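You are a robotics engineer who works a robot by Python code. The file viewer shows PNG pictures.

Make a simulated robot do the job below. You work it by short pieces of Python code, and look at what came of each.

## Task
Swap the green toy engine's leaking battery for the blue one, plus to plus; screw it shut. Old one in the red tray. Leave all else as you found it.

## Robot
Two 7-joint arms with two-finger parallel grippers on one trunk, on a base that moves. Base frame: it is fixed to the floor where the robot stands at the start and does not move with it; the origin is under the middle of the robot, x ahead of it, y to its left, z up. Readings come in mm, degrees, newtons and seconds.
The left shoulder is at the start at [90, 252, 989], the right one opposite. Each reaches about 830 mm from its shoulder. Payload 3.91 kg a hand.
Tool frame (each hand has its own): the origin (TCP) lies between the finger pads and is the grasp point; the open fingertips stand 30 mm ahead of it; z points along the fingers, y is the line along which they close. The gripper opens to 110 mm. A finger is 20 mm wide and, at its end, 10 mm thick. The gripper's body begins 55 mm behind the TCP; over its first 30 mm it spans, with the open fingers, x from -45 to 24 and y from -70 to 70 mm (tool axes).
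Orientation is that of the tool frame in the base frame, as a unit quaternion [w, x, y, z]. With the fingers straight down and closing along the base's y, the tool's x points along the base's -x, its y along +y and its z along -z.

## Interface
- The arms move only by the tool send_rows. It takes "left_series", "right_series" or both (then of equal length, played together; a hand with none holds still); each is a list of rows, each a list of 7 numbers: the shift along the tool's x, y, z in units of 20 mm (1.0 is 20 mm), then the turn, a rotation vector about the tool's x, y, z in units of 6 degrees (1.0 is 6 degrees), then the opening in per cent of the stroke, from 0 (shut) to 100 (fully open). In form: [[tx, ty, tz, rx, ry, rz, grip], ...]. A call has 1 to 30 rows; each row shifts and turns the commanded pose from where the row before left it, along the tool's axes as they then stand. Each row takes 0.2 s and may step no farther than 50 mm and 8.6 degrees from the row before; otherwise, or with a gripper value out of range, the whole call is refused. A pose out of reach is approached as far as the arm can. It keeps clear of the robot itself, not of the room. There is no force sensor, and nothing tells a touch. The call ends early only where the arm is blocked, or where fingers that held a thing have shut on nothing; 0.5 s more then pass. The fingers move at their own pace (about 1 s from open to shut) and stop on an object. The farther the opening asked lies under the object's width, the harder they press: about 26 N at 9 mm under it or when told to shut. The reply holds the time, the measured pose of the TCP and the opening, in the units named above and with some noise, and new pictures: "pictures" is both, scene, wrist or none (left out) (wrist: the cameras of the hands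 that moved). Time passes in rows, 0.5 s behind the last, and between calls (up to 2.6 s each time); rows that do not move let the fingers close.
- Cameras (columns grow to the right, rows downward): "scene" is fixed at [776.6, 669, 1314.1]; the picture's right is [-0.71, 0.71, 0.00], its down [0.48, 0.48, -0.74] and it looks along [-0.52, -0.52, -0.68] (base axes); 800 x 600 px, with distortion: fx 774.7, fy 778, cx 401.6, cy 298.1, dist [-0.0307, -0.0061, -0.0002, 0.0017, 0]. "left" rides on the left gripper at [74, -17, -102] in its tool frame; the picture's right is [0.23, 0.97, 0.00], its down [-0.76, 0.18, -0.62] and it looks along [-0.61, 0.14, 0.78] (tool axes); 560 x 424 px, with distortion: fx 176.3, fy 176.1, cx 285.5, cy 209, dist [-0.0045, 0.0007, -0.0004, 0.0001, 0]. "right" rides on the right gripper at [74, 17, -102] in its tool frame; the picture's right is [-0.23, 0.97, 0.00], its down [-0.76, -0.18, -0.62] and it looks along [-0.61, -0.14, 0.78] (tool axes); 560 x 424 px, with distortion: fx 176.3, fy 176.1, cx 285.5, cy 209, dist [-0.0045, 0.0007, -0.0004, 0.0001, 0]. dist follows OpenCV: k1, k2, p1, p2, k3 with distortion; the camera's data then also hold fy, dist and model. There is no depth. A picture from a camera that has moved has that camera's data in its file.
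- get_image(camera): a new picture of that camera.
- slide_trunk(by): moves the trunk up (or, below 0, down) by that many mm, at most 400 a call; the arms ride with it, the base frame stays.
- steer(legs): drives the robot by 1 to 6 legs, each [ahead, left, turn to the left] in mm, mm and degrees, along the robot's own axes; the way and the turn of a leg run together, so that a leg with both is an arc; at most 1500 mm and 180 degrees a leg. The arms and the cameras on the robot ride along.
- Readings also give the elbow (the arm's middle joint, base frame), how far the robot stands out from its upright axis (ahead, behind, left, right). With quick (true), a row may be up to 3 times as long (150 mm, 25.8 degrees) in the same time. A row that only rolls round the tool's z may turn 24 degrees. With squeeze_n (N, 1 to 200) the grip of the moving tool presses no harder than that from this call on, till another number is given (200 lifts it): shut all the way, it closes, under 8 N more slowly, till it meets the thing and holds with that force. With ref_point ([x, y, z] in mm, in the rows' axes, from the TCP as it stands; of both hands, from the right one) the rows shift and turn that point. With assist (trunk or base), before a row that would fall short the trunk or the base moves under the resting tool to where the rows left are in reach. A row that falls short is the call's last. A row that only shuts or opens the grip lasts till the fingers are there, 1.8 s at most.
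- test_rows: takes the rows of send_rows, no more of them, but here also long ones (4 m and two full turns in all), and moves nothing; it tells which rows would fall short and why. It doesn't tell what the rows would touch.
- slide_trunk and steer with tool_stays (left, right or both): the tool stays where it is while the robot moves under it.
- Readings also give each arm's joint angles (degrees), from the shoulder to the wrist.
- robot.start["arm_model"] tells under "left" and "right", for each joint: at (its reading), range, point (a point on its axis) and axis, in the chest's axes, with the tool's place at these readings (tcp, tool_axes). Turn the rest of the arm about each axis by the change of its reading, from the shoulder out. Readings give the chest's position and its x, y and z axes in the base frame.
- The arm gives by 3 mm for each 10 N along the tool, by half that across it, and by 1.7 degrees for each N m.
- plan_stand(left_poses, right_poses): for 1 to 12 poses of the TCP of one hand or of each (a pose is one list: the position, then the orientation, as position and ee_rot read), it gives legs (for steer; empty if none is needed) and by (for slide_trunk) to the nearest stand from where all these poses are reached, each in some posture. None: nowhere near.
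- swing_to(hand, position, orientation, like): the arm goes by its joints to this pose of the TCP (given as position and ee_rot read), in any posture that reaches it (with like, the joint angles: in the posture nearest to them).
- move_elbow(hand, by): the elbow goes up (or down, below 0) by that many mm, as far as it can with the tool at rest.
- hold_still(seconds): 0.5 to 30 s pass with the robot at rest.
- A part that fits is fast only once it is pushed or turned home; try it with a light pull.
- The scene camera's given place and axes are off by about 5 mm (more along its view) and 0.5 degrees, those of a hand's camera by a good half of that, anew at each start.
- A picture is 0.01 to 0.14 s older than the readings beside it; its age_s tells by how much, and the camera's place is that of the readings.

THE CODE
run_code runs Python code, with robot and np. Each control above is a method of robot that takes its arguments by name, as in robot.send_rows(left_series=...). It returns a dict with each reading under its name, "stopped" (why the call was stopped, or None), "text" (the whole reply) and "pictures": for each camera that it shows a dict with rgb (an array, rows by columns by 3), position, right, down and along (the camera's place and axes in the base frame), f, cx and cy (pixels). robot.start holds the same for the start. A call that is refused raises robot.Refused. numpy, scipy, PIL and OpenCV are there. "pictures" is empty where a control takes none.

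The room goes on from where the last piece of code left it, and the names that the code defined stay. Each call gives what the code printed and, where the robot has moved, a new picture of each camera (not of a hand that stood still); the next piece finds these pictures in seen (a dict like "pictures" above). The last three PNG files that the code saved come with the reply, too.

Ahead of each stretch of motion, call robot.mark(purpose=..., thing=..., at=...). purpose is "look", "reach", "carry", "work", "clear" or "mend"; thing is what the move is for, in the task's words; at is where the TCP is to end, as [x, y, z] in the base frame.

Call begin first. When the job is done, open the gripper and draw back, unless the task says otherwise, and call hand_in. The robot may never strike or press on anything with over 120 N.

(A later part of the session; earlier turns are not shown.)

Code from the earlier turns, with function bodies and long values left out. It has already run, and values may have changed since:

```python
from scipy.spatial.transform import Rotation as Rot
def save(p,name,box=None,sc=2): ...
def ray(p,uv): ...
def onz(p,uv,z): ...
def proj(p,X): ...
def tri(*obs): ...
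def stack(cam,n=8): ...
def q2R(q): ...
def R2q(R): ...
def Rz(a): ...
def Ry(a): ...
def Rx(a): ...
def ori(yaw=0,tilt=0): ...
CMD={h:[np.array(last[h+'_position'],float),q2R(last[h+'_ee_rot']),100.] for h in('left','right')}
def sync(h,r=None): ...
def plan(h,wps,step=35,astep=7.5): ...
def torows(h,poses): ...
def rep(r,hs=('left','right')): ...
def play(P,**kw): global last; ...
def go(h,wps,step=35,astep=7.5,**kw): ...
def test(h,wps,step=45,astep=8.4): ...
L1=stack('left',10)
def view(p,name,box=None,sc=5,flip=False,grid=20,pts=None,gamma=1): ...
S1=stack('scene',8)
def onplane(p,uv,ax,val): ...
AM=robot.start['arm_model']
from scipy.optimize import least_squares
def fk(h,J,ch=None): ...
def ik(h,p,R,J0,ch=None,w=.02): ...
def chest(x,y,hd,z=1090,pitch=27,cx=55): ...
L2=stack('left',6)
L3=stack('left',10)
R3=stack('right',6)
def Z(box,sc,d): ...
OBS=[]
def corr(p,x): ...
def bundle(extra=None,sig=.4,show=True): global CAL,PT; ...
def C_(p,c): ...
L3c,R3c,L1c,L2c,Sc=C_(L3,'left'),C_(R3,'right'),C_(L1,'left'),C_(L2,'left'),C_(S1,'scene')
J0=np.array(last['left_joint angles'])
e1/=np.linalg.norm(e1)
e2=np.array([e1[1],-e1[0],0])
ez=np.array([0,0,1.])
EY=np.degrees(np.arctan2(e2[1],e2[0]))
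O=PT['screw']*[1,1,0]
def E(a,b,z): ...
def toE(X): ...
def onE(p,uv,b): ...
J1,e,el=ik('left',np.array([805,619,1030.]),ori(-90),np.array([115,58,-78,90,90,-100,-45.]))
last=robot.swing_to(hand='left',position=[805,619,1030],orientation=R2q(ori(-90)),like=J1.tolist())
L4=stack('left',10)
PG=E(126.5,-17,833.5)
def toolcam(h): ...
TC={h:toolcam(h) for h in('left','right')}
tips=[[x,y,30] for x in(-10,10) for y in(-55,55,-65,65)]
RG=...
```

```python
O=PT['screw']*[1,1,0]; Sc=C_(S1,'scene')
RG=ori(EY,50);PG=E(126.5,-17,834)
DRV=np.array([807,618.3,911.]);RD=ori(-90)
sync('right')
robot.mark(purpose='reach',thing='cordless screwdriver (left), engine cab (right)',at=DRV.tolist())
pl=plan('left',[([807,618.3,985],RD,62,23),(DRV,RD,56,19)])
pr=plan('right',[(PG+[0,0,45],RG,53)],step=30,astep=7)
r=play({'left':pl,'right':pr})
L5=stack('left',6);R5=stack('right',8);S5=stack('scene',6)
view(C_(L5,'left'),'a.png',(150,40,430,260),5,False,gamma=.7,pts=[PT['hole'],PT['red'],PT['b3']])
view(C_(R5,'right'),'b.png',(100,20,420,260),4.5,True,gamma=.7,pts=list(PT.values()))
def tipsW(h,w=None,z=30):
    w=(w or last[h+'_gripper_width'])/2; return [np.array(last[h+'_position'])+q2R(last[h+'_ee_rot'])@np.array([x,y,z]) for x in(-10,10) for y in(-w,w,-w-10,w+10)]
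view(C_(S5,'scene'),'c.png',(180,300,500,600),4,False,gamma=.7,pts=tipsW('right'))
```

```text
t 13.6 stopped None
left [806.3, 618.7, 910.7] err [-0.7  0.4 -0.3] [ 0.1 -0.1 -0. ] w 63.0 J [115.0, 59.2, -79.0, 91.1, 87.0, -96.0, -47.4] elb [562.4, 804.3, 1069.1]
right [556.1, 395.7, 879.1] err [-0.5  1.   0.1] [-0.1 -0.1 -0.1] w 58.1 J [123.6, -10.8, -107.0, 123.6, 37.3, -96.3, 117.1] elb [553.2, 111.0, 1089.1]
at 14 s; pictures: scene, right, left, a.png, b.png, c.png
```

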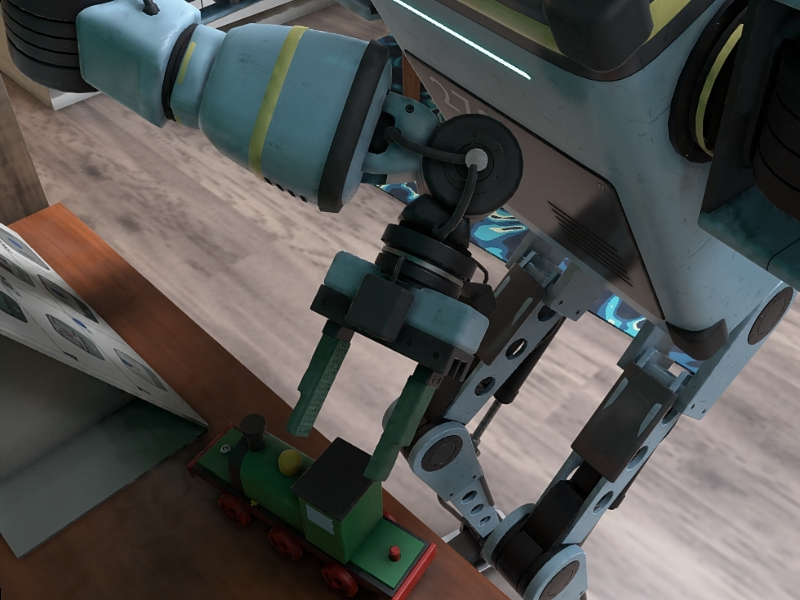

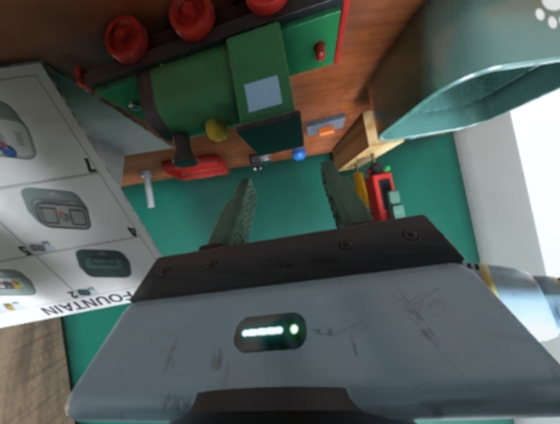

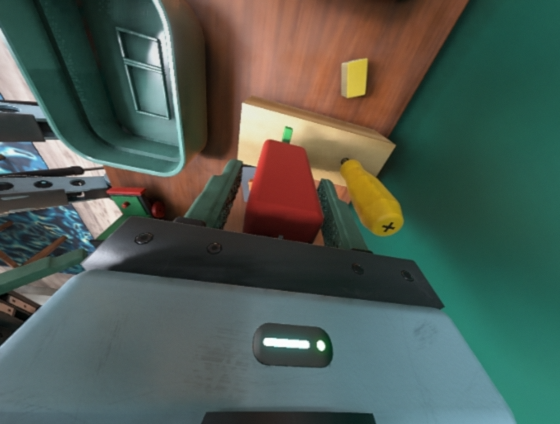

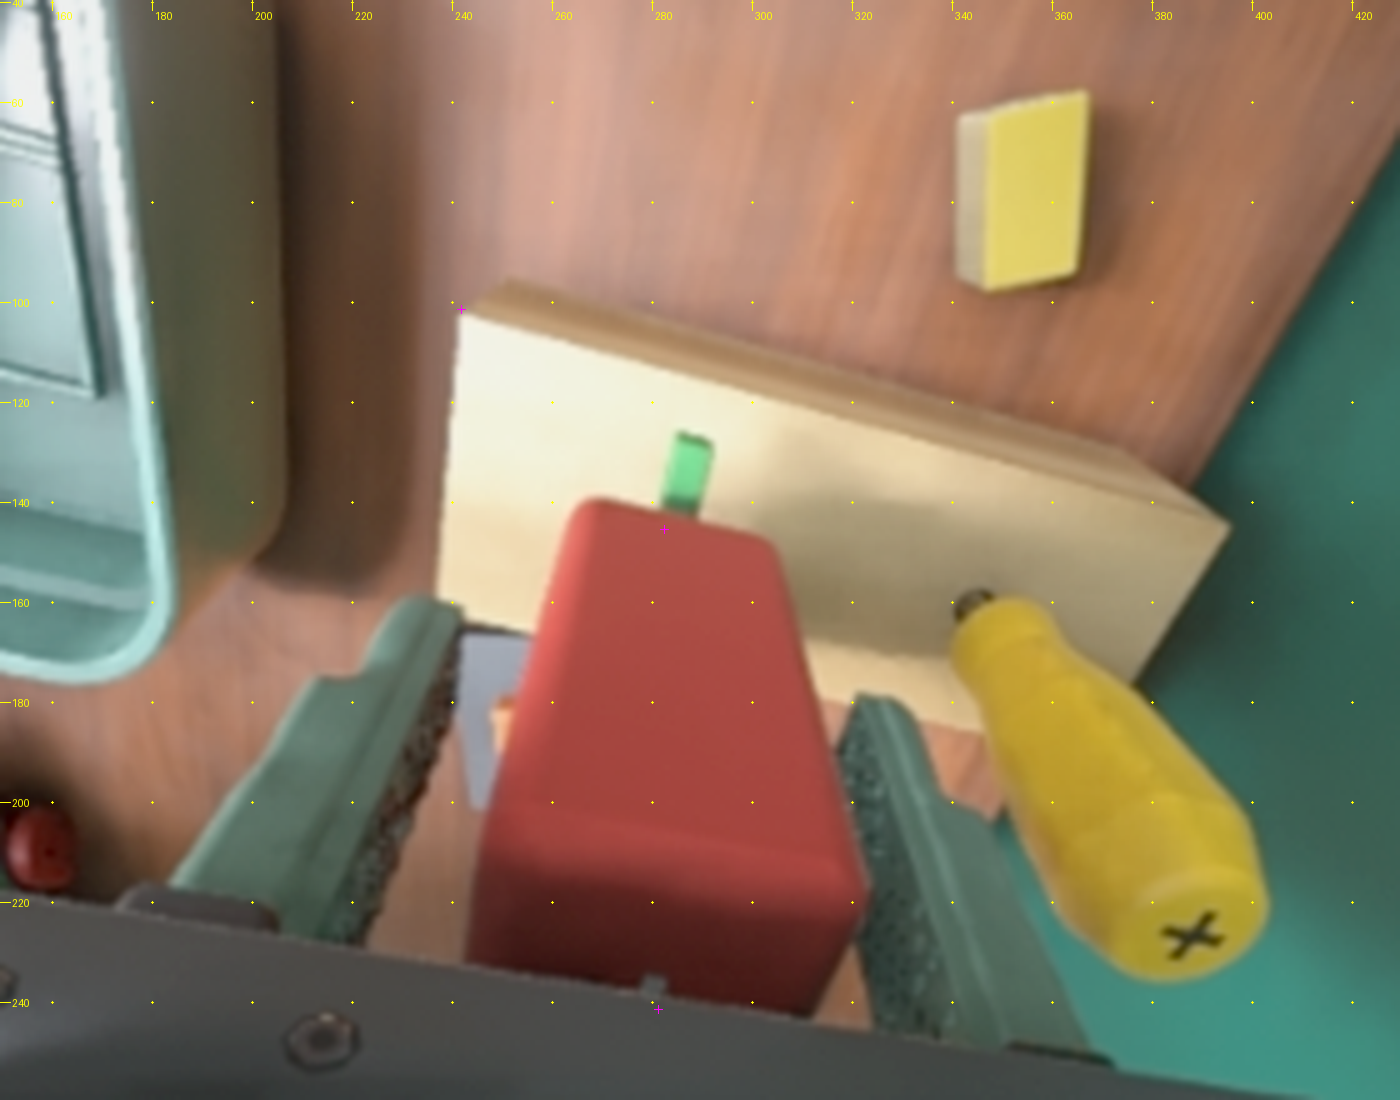

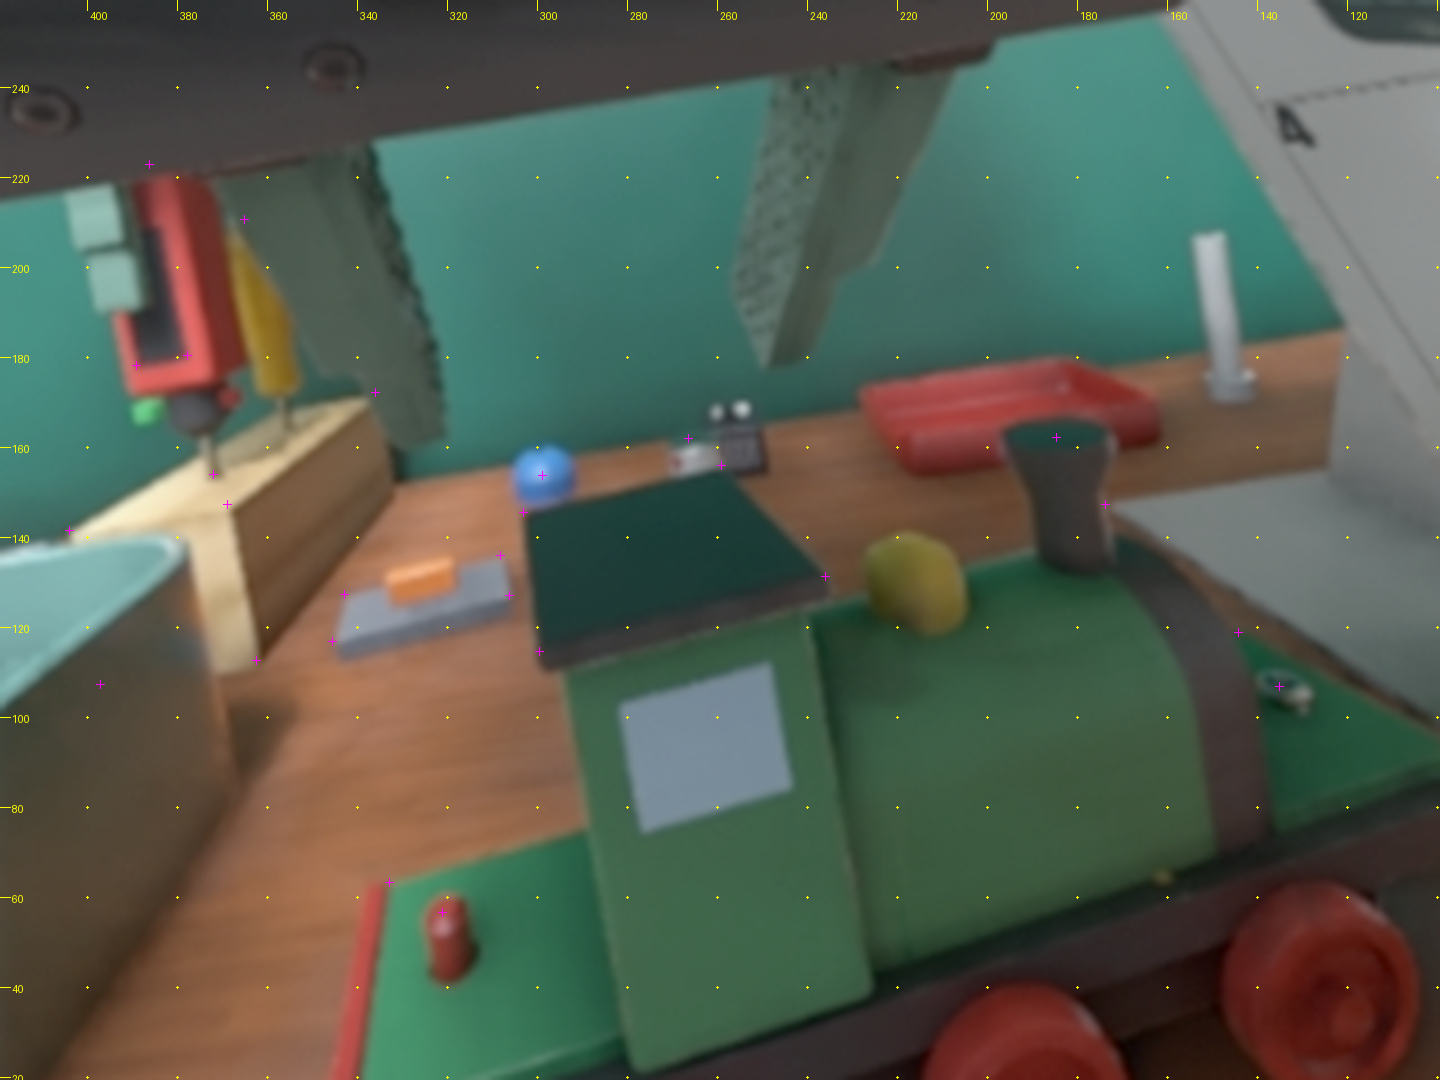

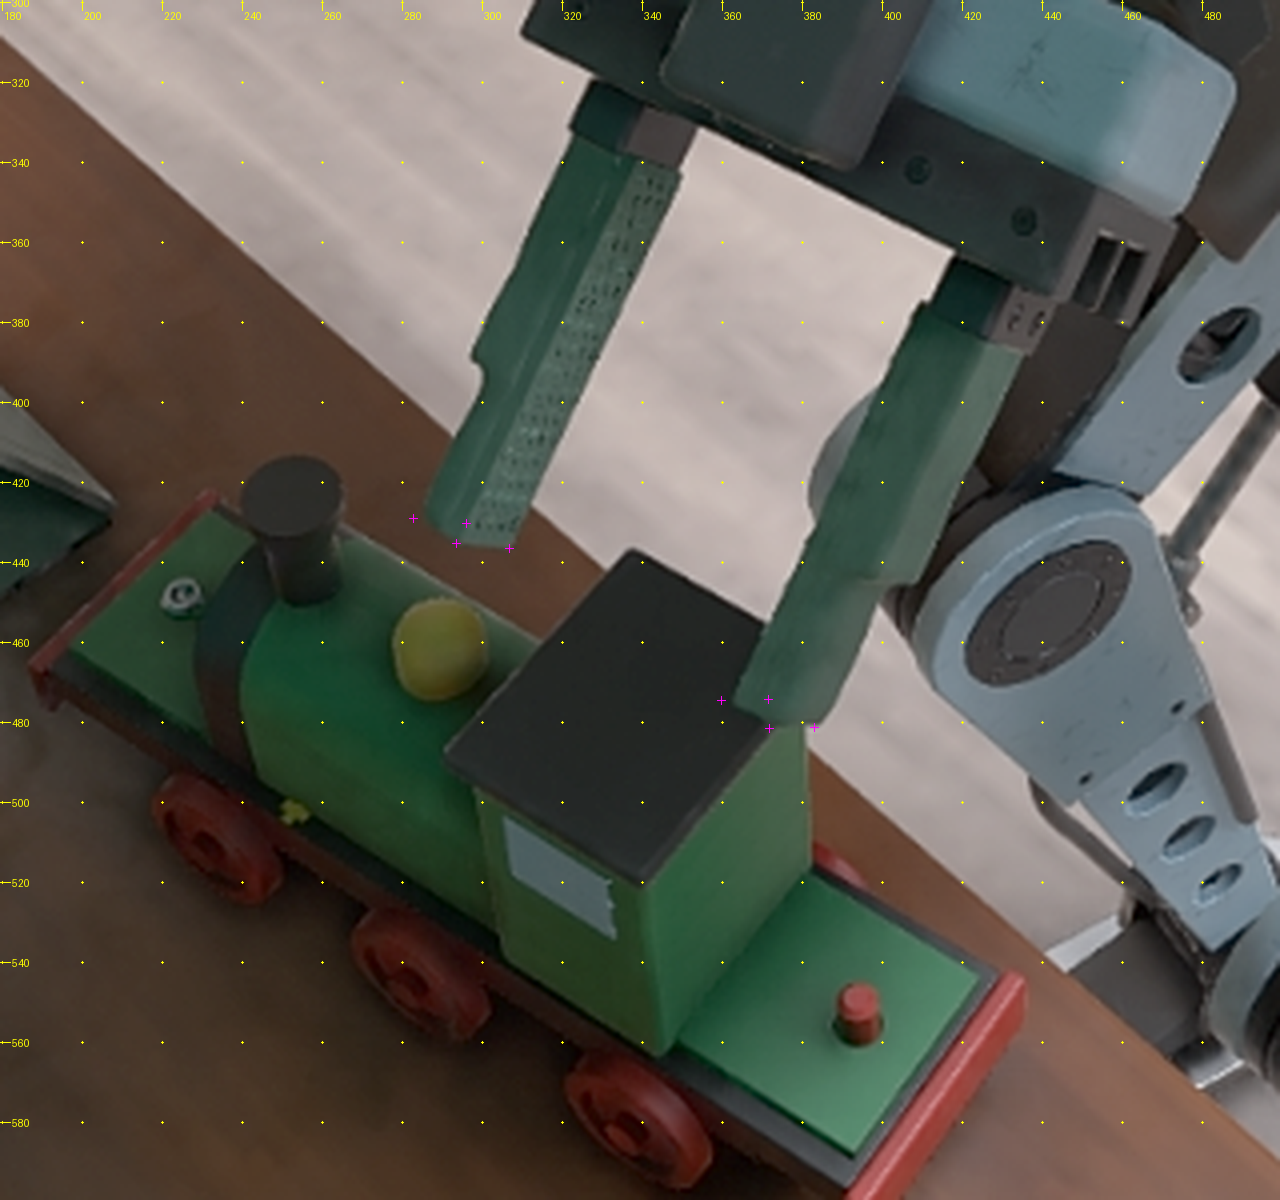

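```python
def ZF(box,sc,d): return {k:(box[2]-v[0]/sc-.5,box[3]-v[1]/sc-.5) for k,v in d.items()}
OBS.append(('right',R5,ZF((100,20,420,260),4.5,dict(screw=(1283,686),peg=(444,912),chim=(1058,436),r1=(829,579),r2=(537,651),r3=(522,512),r4=(724,468),d3=(388,883),ball=(544,477),b4=(230,508),b1=(258,667),b5=(373,397),hole=(214,476),cardb=(1107,511)))))
OBS.append(('left',L5,Z((150,40),5,dict(b3=(461,314),b2=(507,277),yel=(1193,936)))))
Rr=q2R(last['right_ee_rot']);pr_=R5['position']-Rr@np.array([74,17,-102.])
TIPOBS=[(pr_+Rr@np.array([10,-29,30]),(180+513/4-.5,300+547/4-.5)),(pr_+Rr@np.array([-10,-29,30]),(180+461/4-.5,300+543/4-.5)),(pr_+Rr@np.array([-10,29,30]),(180+732/4-.5,300+703/4-.5))]
def extra(C,P): return (proj(corr(S1,C['scene']),[a for a,b in TIPOBS])-np.array([b for a,b in TIPOBS])).ravel()/1.2
bundle(extra)
def ikz(h,p,R,J0,z):
    lo,hi=np.array(AM[h]['range']).T
    def f(J):
        a,B,pts=fk(h,J); return np.r_[a-p,200*Rot.from_matrix(B@R.T).as_rotvec(),.2*(pts[3][2]-z)]
    s=least_squares(f,np.clip(J0,lo+2,hi-2),bounds=(lo+1,hi-1)); pts=fk(h,s.x)[2]
    return s.x.round(0),round(float(np.linalg.norm(s.fun[:6])),1),pts[3].round(0),pts[5].round(0)
def segd(a,b,c,d):
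    t=np.linspace(0,1,60)[:,None];A=a+(b-a)*t;B=c+(d-c)*t
    return np.linalg.norm(A[:,None]-B[None],axis=2).min().round(0)
for z in(1050,1000,950,900,870):
    J,e,el,wr=ikz('right',PG,RG,np.array(last['right_joint angles']),z);print(J,e,el,wr,segd(el,wr,E(0,0,970),E(0,0,1160)))
for z in(1150,1100,1050,1000):
    J,e,el,wr=ikz('left',E(0,0,925),ori(-90),np.array(last['left_joint angles']),z);print(J,e,el,wr,'ray',segd(el,wr,PT['screw'],Sc['position']))
```

```text
{'scene': array([-5.018,  0.85 ,  6.059, -0.003,  0.318,  0.161]), 'left': array([ 2.123,  0.475,  1.21 , -0.541,  0.471, -0.096]), 'right': array([-0.031,  0.496, -0.973, -0.423,  0.057,  0.219])}
sd [1.87 2.06 1.68 0.2  0.18 0.12 0.7  0.63 0.59 0.08 0.09 0.07 0.42 0.63 0.43 0.11 0.08 0.06]
{}
{'d1': 1.0, 'd4': 0.8, 'hole': 0.8, 'f1': 0.8}
{'d4': 0.8, 'card': 0.7}
{'d2': 0.8}
{}
{'bat': 1.0}
{'b5': 0.7, 'cardb': 0.8}
{}
b1 [754.1 582.4 721.9] [0.6 0.6 0.9]
b2 [754.3 652.4 722.6] [0.5 0.5 0.9]
b3 [754.3 652.8 791.2] [0.4 0.4 0.7]
b4 [754.4 582.  791.1] [0.5 0.5 0.7]
b5 [947.3 582.2 791.2] [1.7 1.  0.7]
ball [909.5 474.  730.1] [1.  0.7 1.3]
bat [810.3 383.4 769.7] [0.8 0.9 1.4]
card [580.1 214.3 726.6] [0.6 0.7 1. ]
cardb [772.5 211.8 722.7] [0.9 0.7 0.9]
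chim [588.8 314.2 828. ] [0.4 0.4 0.5]
d1 [577.5 255.1 760.4] [0.6 0.5 0.6]
d2 [540.1 454.9 760.4] [0.4 0.4 0.6]
d3 [583.3 463.2 760.9] [0.4 0.4 0.5]
d4 [621.1 263.9 760.8] [0.6 0.5 0.6]
f1 [763.9 472.2 729. ] [0.6 0.6 1.3]
f2 [746.2 544.8 730. ] [0.5 0.5 1.2]
f3 [786.9 554.4 730.9] [0.8 0.7 1.5]
f4 [803.7 482.6 730.5] [0.9 0.7 1.6]
hole [807.3 617.1 791.3] [0.8 0.6 0.7]
p1 [785.4 605.5 854.2] [0.8 0.6 1. ]
p2 [786.1 630.7 853.6] [0.8 0.7 1. ]
peg [564.1 445.3 770.3] [0.4 0.4 0.5]
r1 [549.8 370.2 827. ] [0.4 0.4 0.5]
r2 [541.5 414.7 827.3] [0.4 0.4 0.5]
r3 [596.7 424.8 827.2] [0.4 0.4 0.5]
r4 [605.4 380.2 827. ] [0.4 0.3 0.5]
red [807.1 618.8 947.2] [0.6 0.5 1. ]
screw [596.7 272.9 764.4] [0.5 0.5 0.6]
yel [889.9 618.9 917.3] [0.7 0.5 0.7]
[ 117.  -11. -112.  121.   30.  -96.  117.] 0.0 [ 550.  107. 1050.] [413. 368. 956.] 119.0
[ 108.   -8. -107.  121.   23. -101.  108.] 0.0 [ 542.   91. 1000.] [413. 368. 956.] 127.0
[  98.   -5. -102.  121.   16. -104.   97.] 0.0 [525.  80. 950.] [413. 368. 956.] 138.0
[  88.   -3.  -96.  121.    8. -106.   86.] 0.0 [498.  76. 900.] [413. 368. 956.] 155.0
[  81.   -3.  -92.  121.    2. -107.   79.] 0.0 [476.  78. 870.] [413. 368. 956.] 167.0
[133.  16. -97. 111. 100. -82.  15.] 0.0 [ 645.  576. 1150.] [ 597.  274. 1115.] ray 80.0
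[124.  17. -87. 111.  94. -92.  16.] 0.0 [ 651.  577. 1100.] [ 597.  274. 1115.] ray 67.0
[ 114.   15.  -77.  111.   88. -102.   16.] 0.0 [ 650.  571. 1050.] [ 597.  274. 1115.] ray 60.0
[ 104.   12.  -68.  111.   81. -113.   15.] 0.0 [ 641.  557. 1000.] [ 597.  274. 1115.] ray 58.0
at 14 s; pictures: none, as the robot has not moved
```

```python
O=PT['screw']*[1,1,0]; Sc=C_(S1,'scene')
print([toE(PT[k]) for k in('r1','r2','r3','r4')])
PG=E(126.3,-17,834)
robot.mark(purpose='reach',thing='engine cab (right), cordless screwdriver (left)',at=PG.tolist())
last=robot.move_elbow(hand='right',by=-165);rep(last)
r=play({'right':plan('right',[(PG,RG,None,15)])})
R6=stack('right',4);S6=stack('scene',4)
view(C_(R6,'right'),'b.png',(100,20,420,260),4.5,True,gamma=.7,pts=list(PT.values()))
view(C_(S6,'scene'),'c.png',(180,360,460,600),5,False,gamma=.7,pts=tipsW('right'))
```

```text
[array([104.3, -28.1, 827. ]), array([149.6, -28. , 827.3]), array([149.2,  28.1, 827.2]), array([103.8,  28.4, 827. ])]
t 15.2 stopped None
left [806.3, 618.8, 911.0] err [-0.7  0.5  0. ] [ 0.1 -0.1 -0. ] w 63.0 J [115.0, 59.3, -79.0, 91.1, 87.0, -96.0, -47.4] elb [562.4, 804.3, 1069.1]
right [556.9, 395.0, 879.2] err [0.3 0.3 0.2] [ 0.2 -0.   0.1] w 58.1 J [91.5, -5.4, -91.1, 123.7, 12.8, -111.1, 85.1] elb [512.9, 85.3, 923.1]
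t 16.4 stopped None
right [556.9, 394.4, 834.2] err [0.3 0.5 0.2] [ 0.3 -0.1 -0. ] w 58.1 J [88.2, -3.2, -96.5, 120.9, 7.6, -106.0, 86.8] elb [501.0, 73.0, 902.2]
at 16 s; pictures: scene, right, b.png, c.png
```

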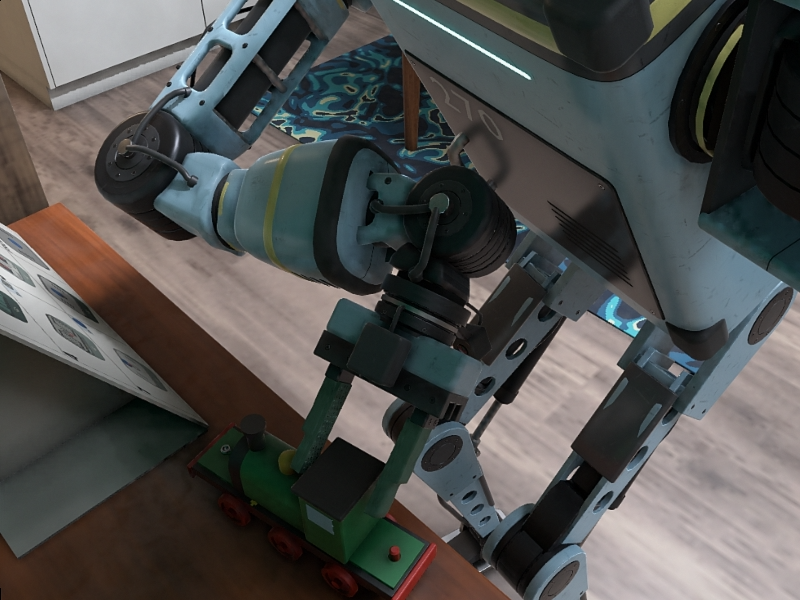

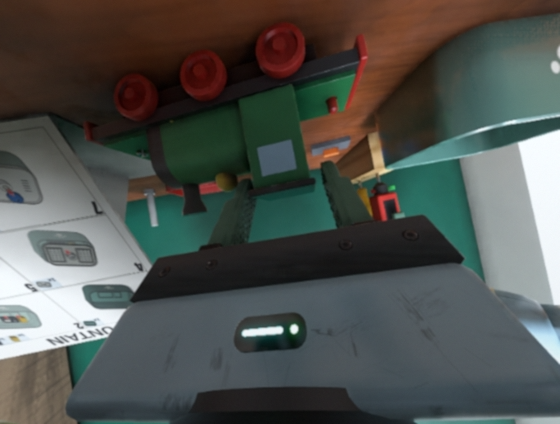

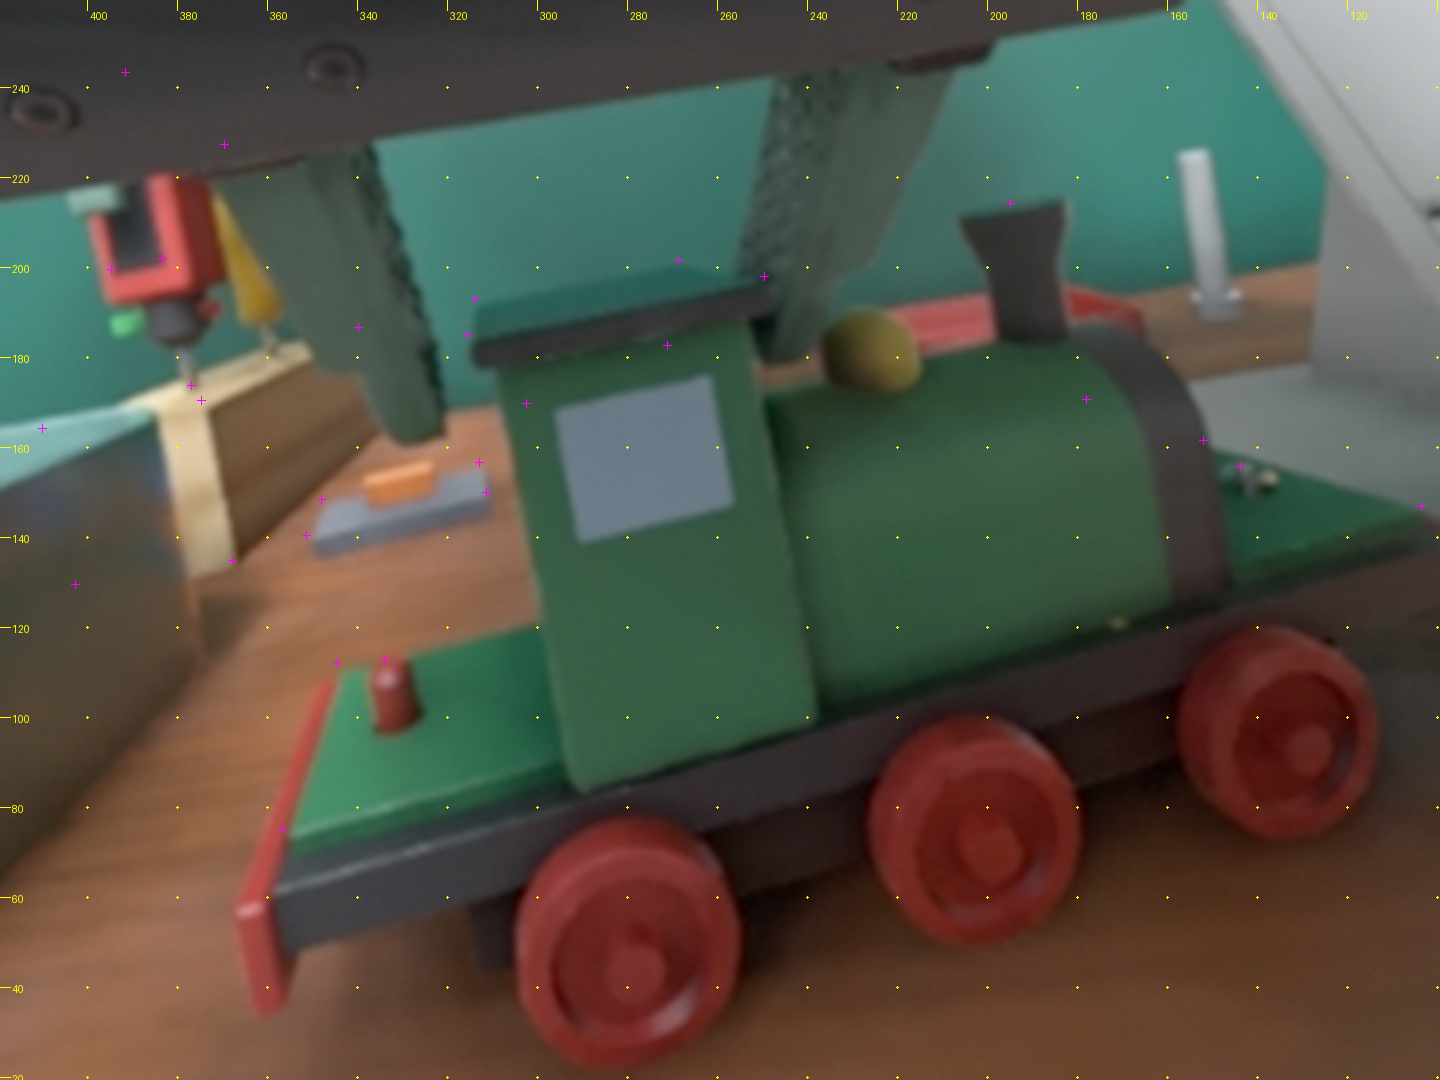

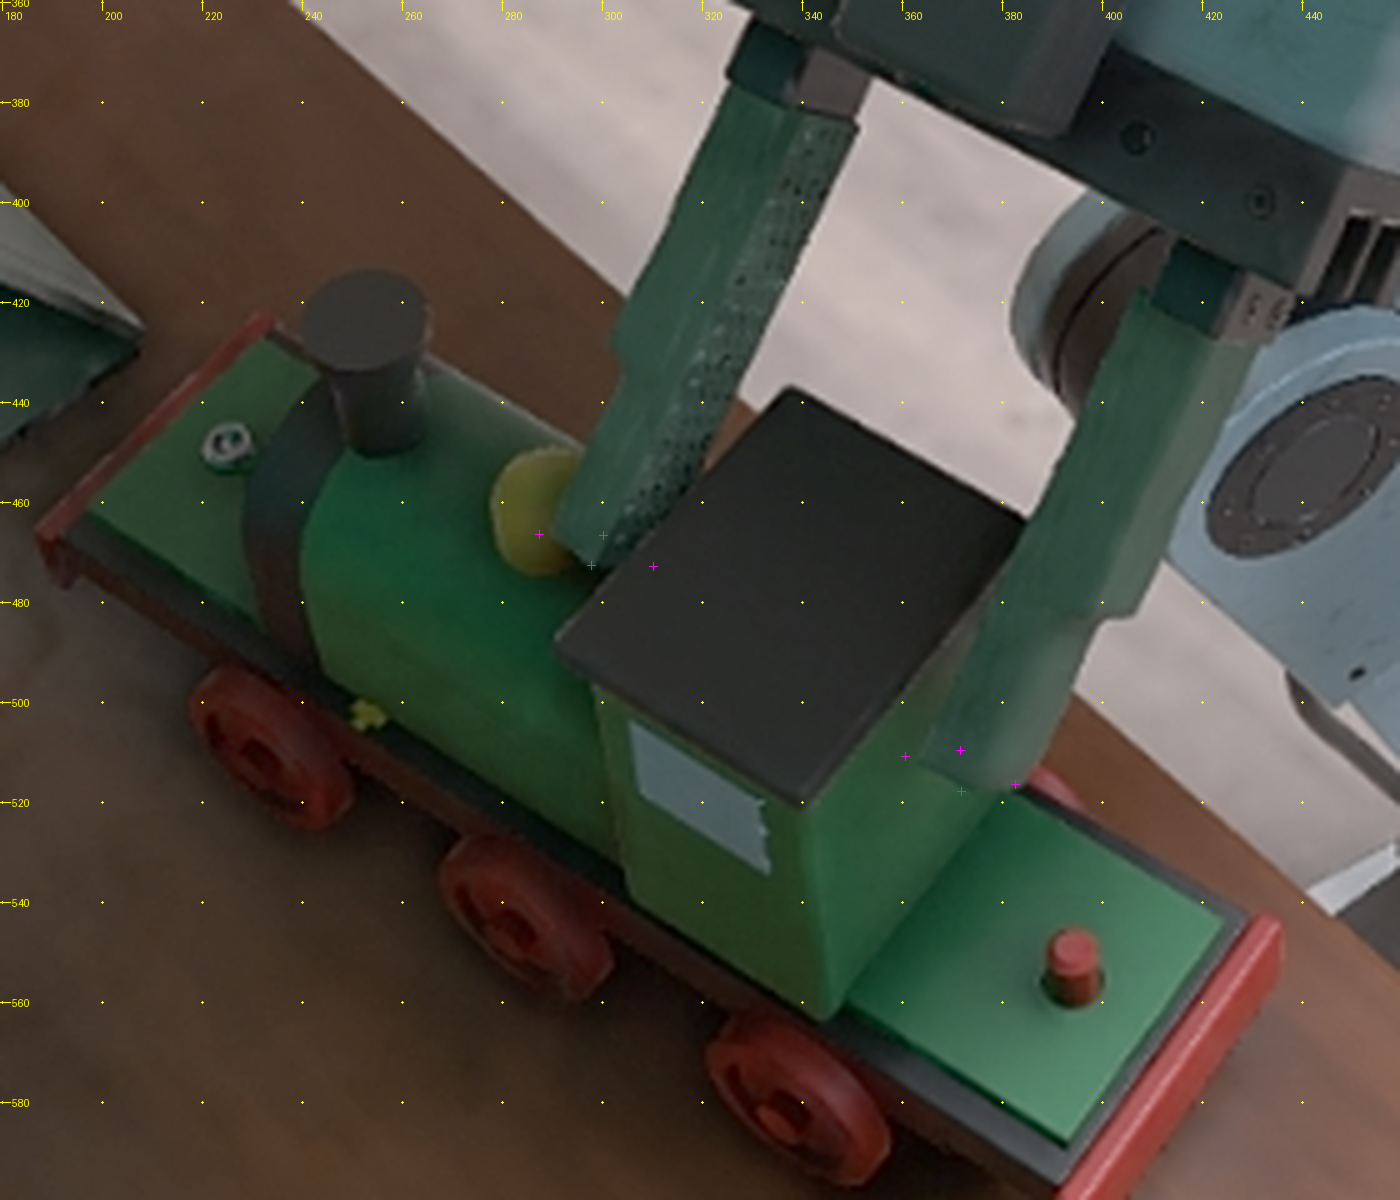

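```python
r=play({'right':plan('right',[(None,None,0)]),'left':plan('left',[(None,None,0)])})
R7=stack('right',8);S7=stack('scene',8);L7=stack('left',8)
view(C_(L7,'left'),'a.png',(150,40,430,260),5,False,gamma=.7,pts=[PT['hole'],PT['red'],PT['b3']])
view(C_(R7,'right'),'b.png',(100,20,420,260),4.5,True,gamma=.7,pts=list(PT.values()))
view(C_(S7,'scene'),'c.png',(180,360,460,600),5,False,gamma=.7,pts=list(PT.values()))
```

```text
t 17.4 stopped None
right [557.3, 393.7, 833.9] err [ 0.7 -0.2 -0.1] [ 0.6 -0.1 -0.1] w 46.4 J [88.1, -2.9, -96.4, 121.1, 7.4, -105.9, 86.9] elb [500.2, 70.7, 901.0]
left [806.3, 618.5, 911.0] err [-0.7  0.2  0. ] [ 0.1 -0.1 -0.2] w 41.9 J [115.0, 59.2, -79.0, 91.1, 87.0, -96.1, -47.3] elb [562.4, 804.3, 1069.1]
at 17 s; pictures: scene, right, left, a.png, b.png, c.png
```

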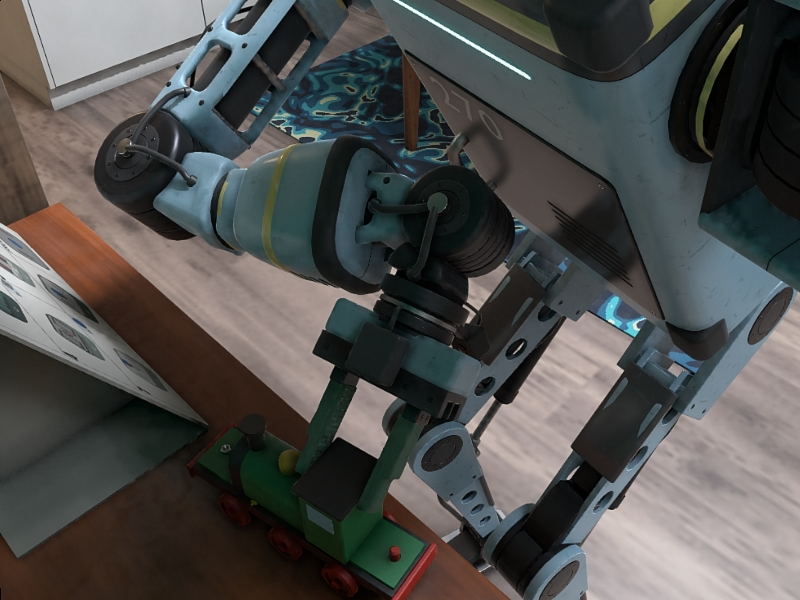

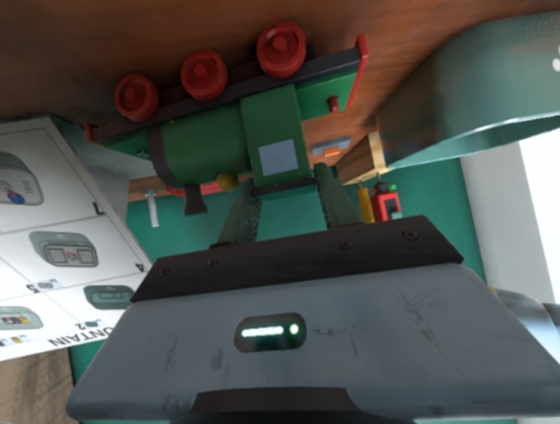

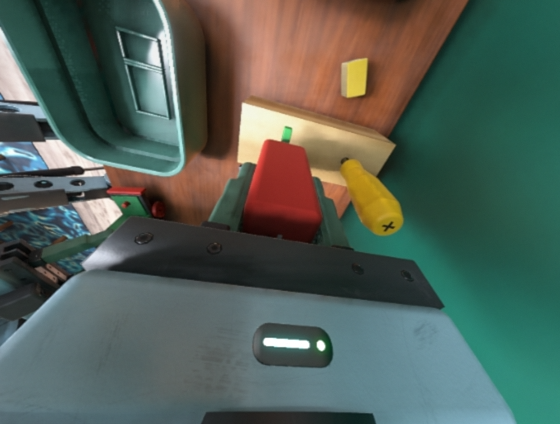

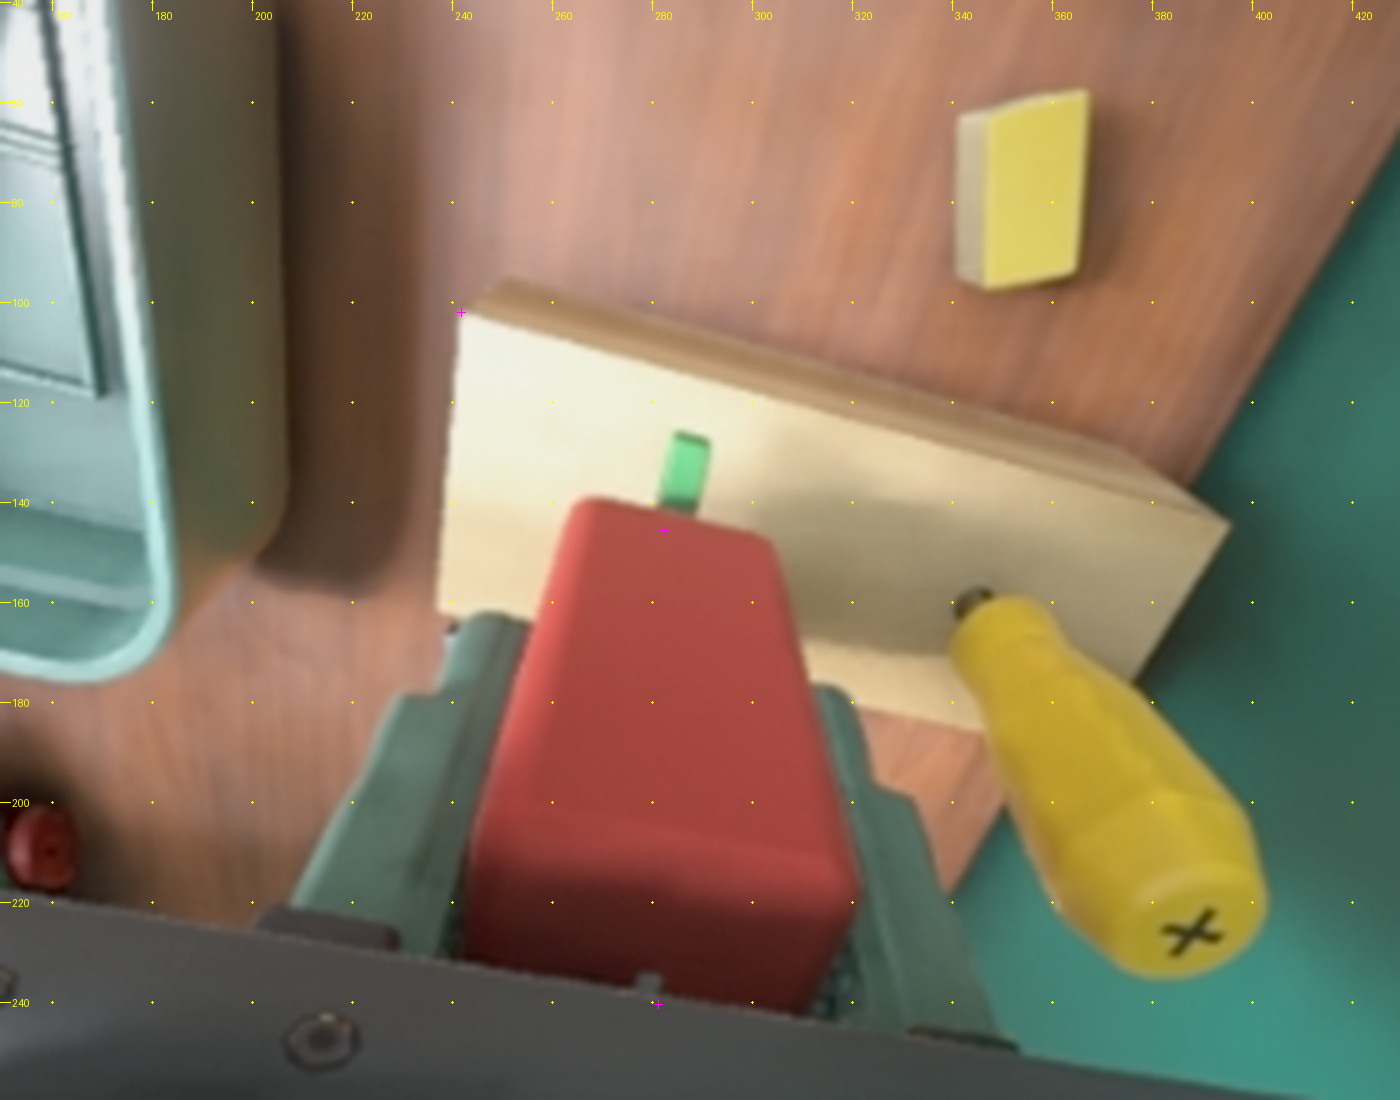

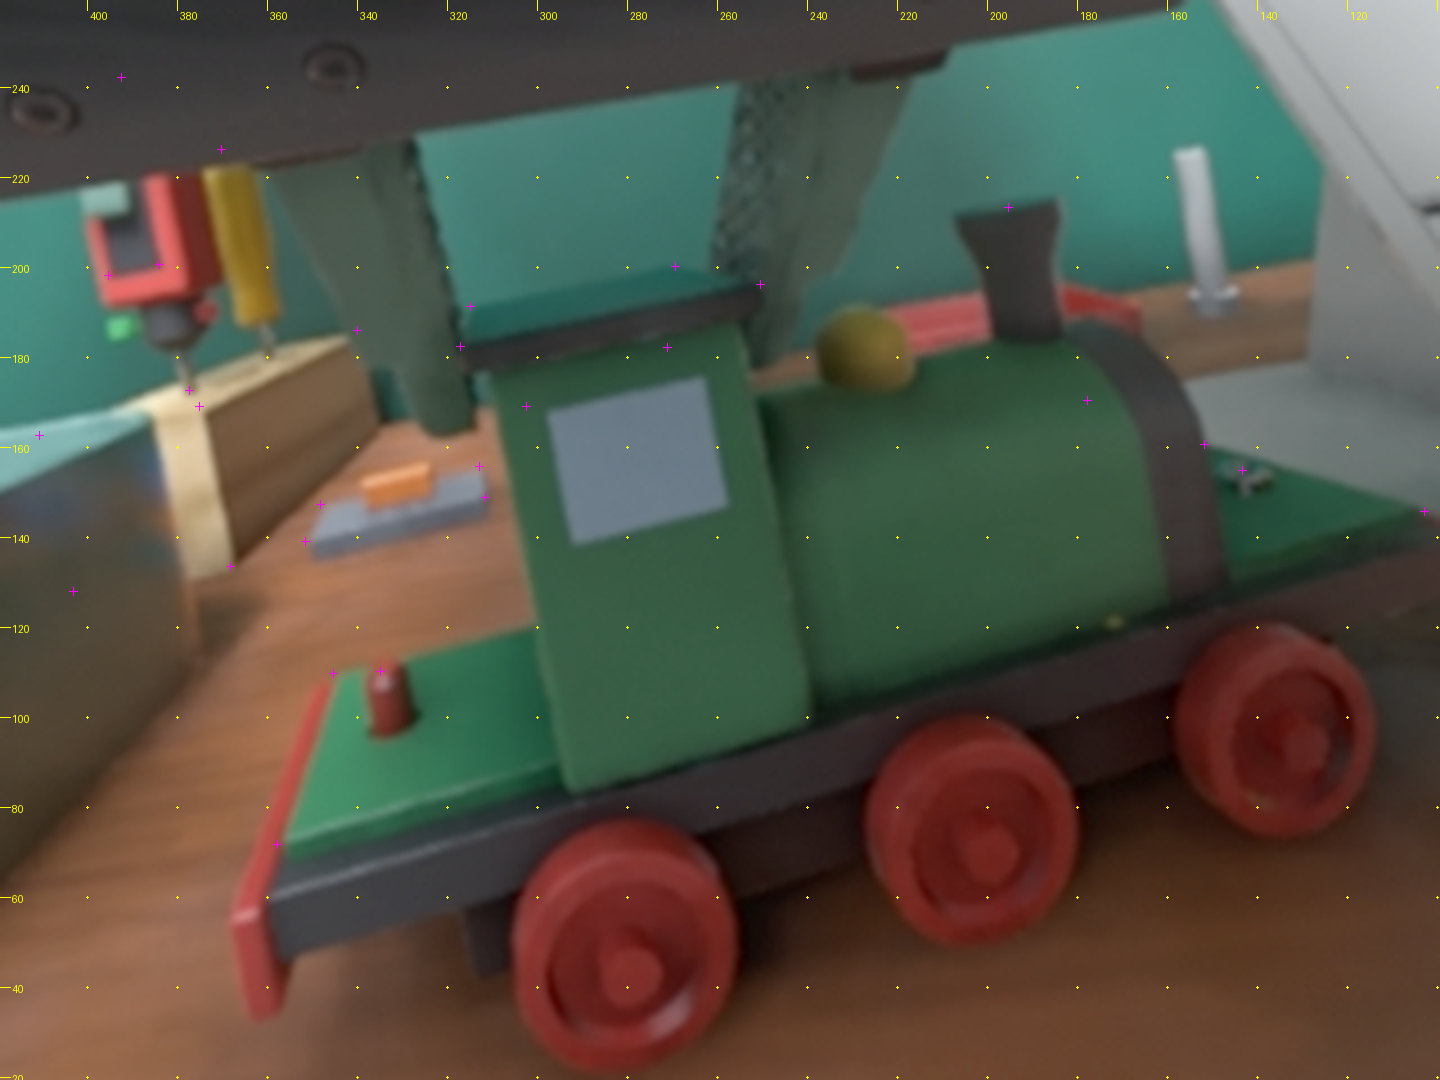

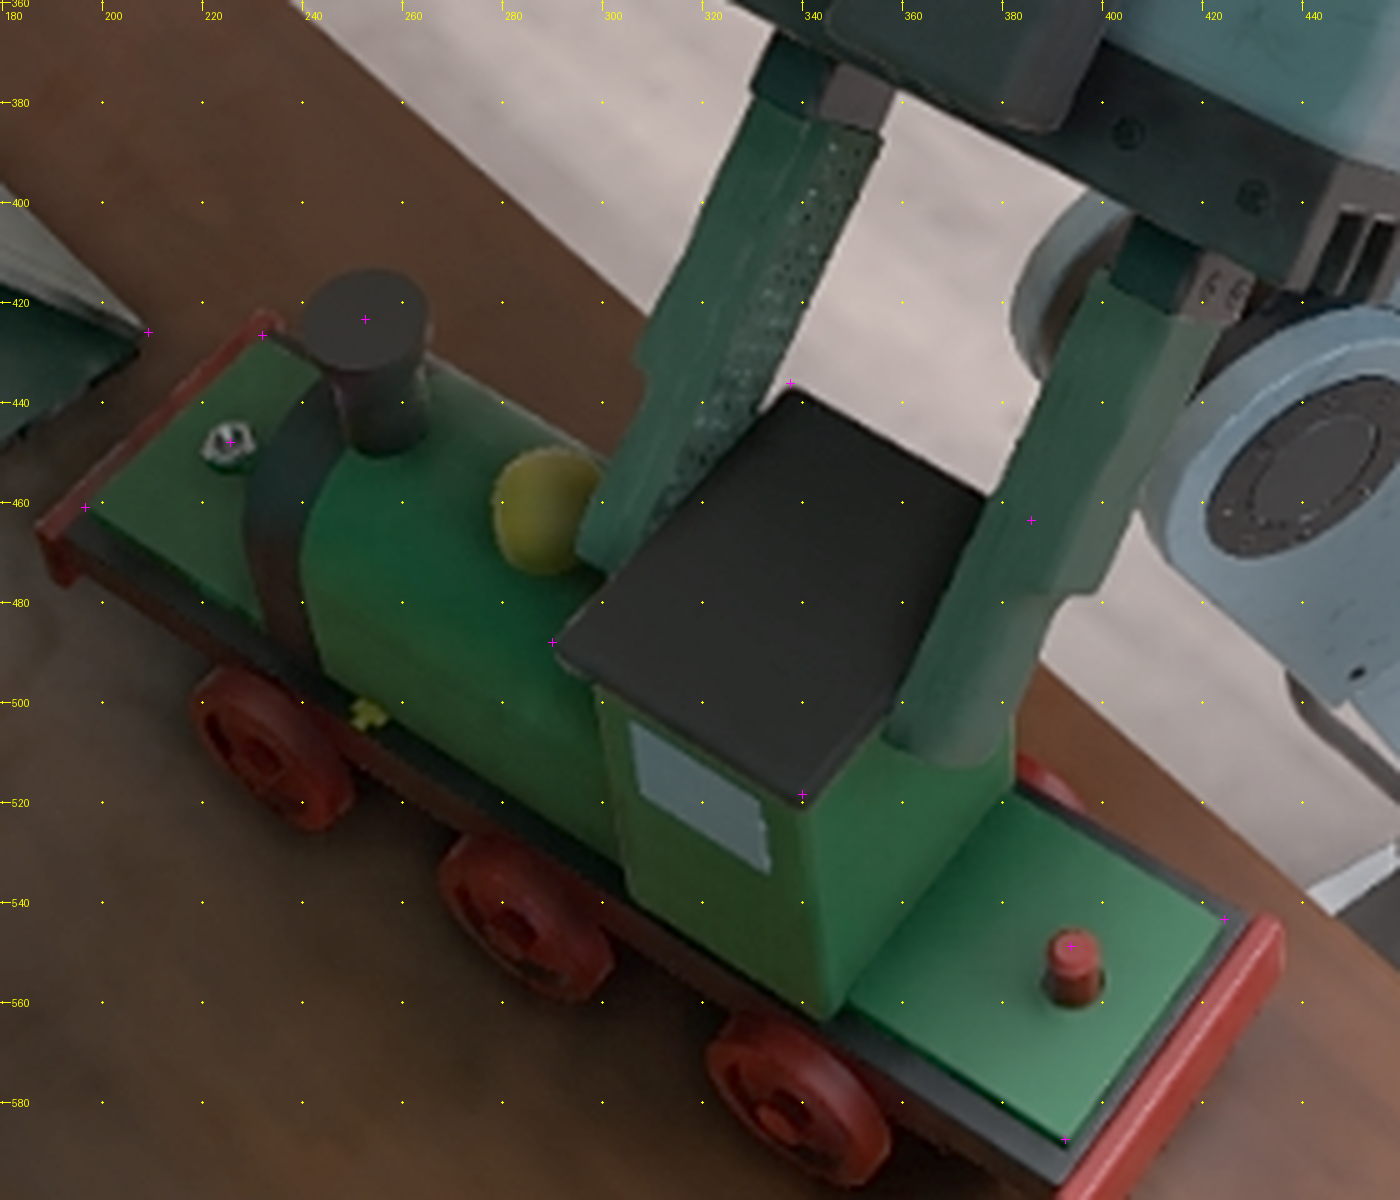

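```python
robot.mark(purpose='carry',thing='cordless screwdriver to the engine screw',at=E(0,0,940).tolist())
r=go('left',[(DRV+[0,0,15],None,None,8),(DRV+[0,0,80],None,None,22)])
R8=stack('right',8);L8=stack('left',8)
view(C_(L8,'left'),'a.png',(240,90,340,180),12,False,gamma=.9,pts=[PT['hole'],PT['b3']],grid=10)
view(C_(R8,'right'),'b.png',(340,150,420,230),13,True,gamma=.8,pts=[[807,618,z] for z in range(790,880,10)],grid=10)
```

```text
t 18.8 stopped None
left [805.0, 618.3, 989.1] err [-2.   0.  -1.9] [ 0.1  0.1 -0.1] w 41.9 J [123.2, 57.8, -77.0, 89.0, 90.9, -105.0, -47.4] elb [570.1, 797.4, 1099.6]
at 19 s; pictures: scene, left, a.png, b.png
```

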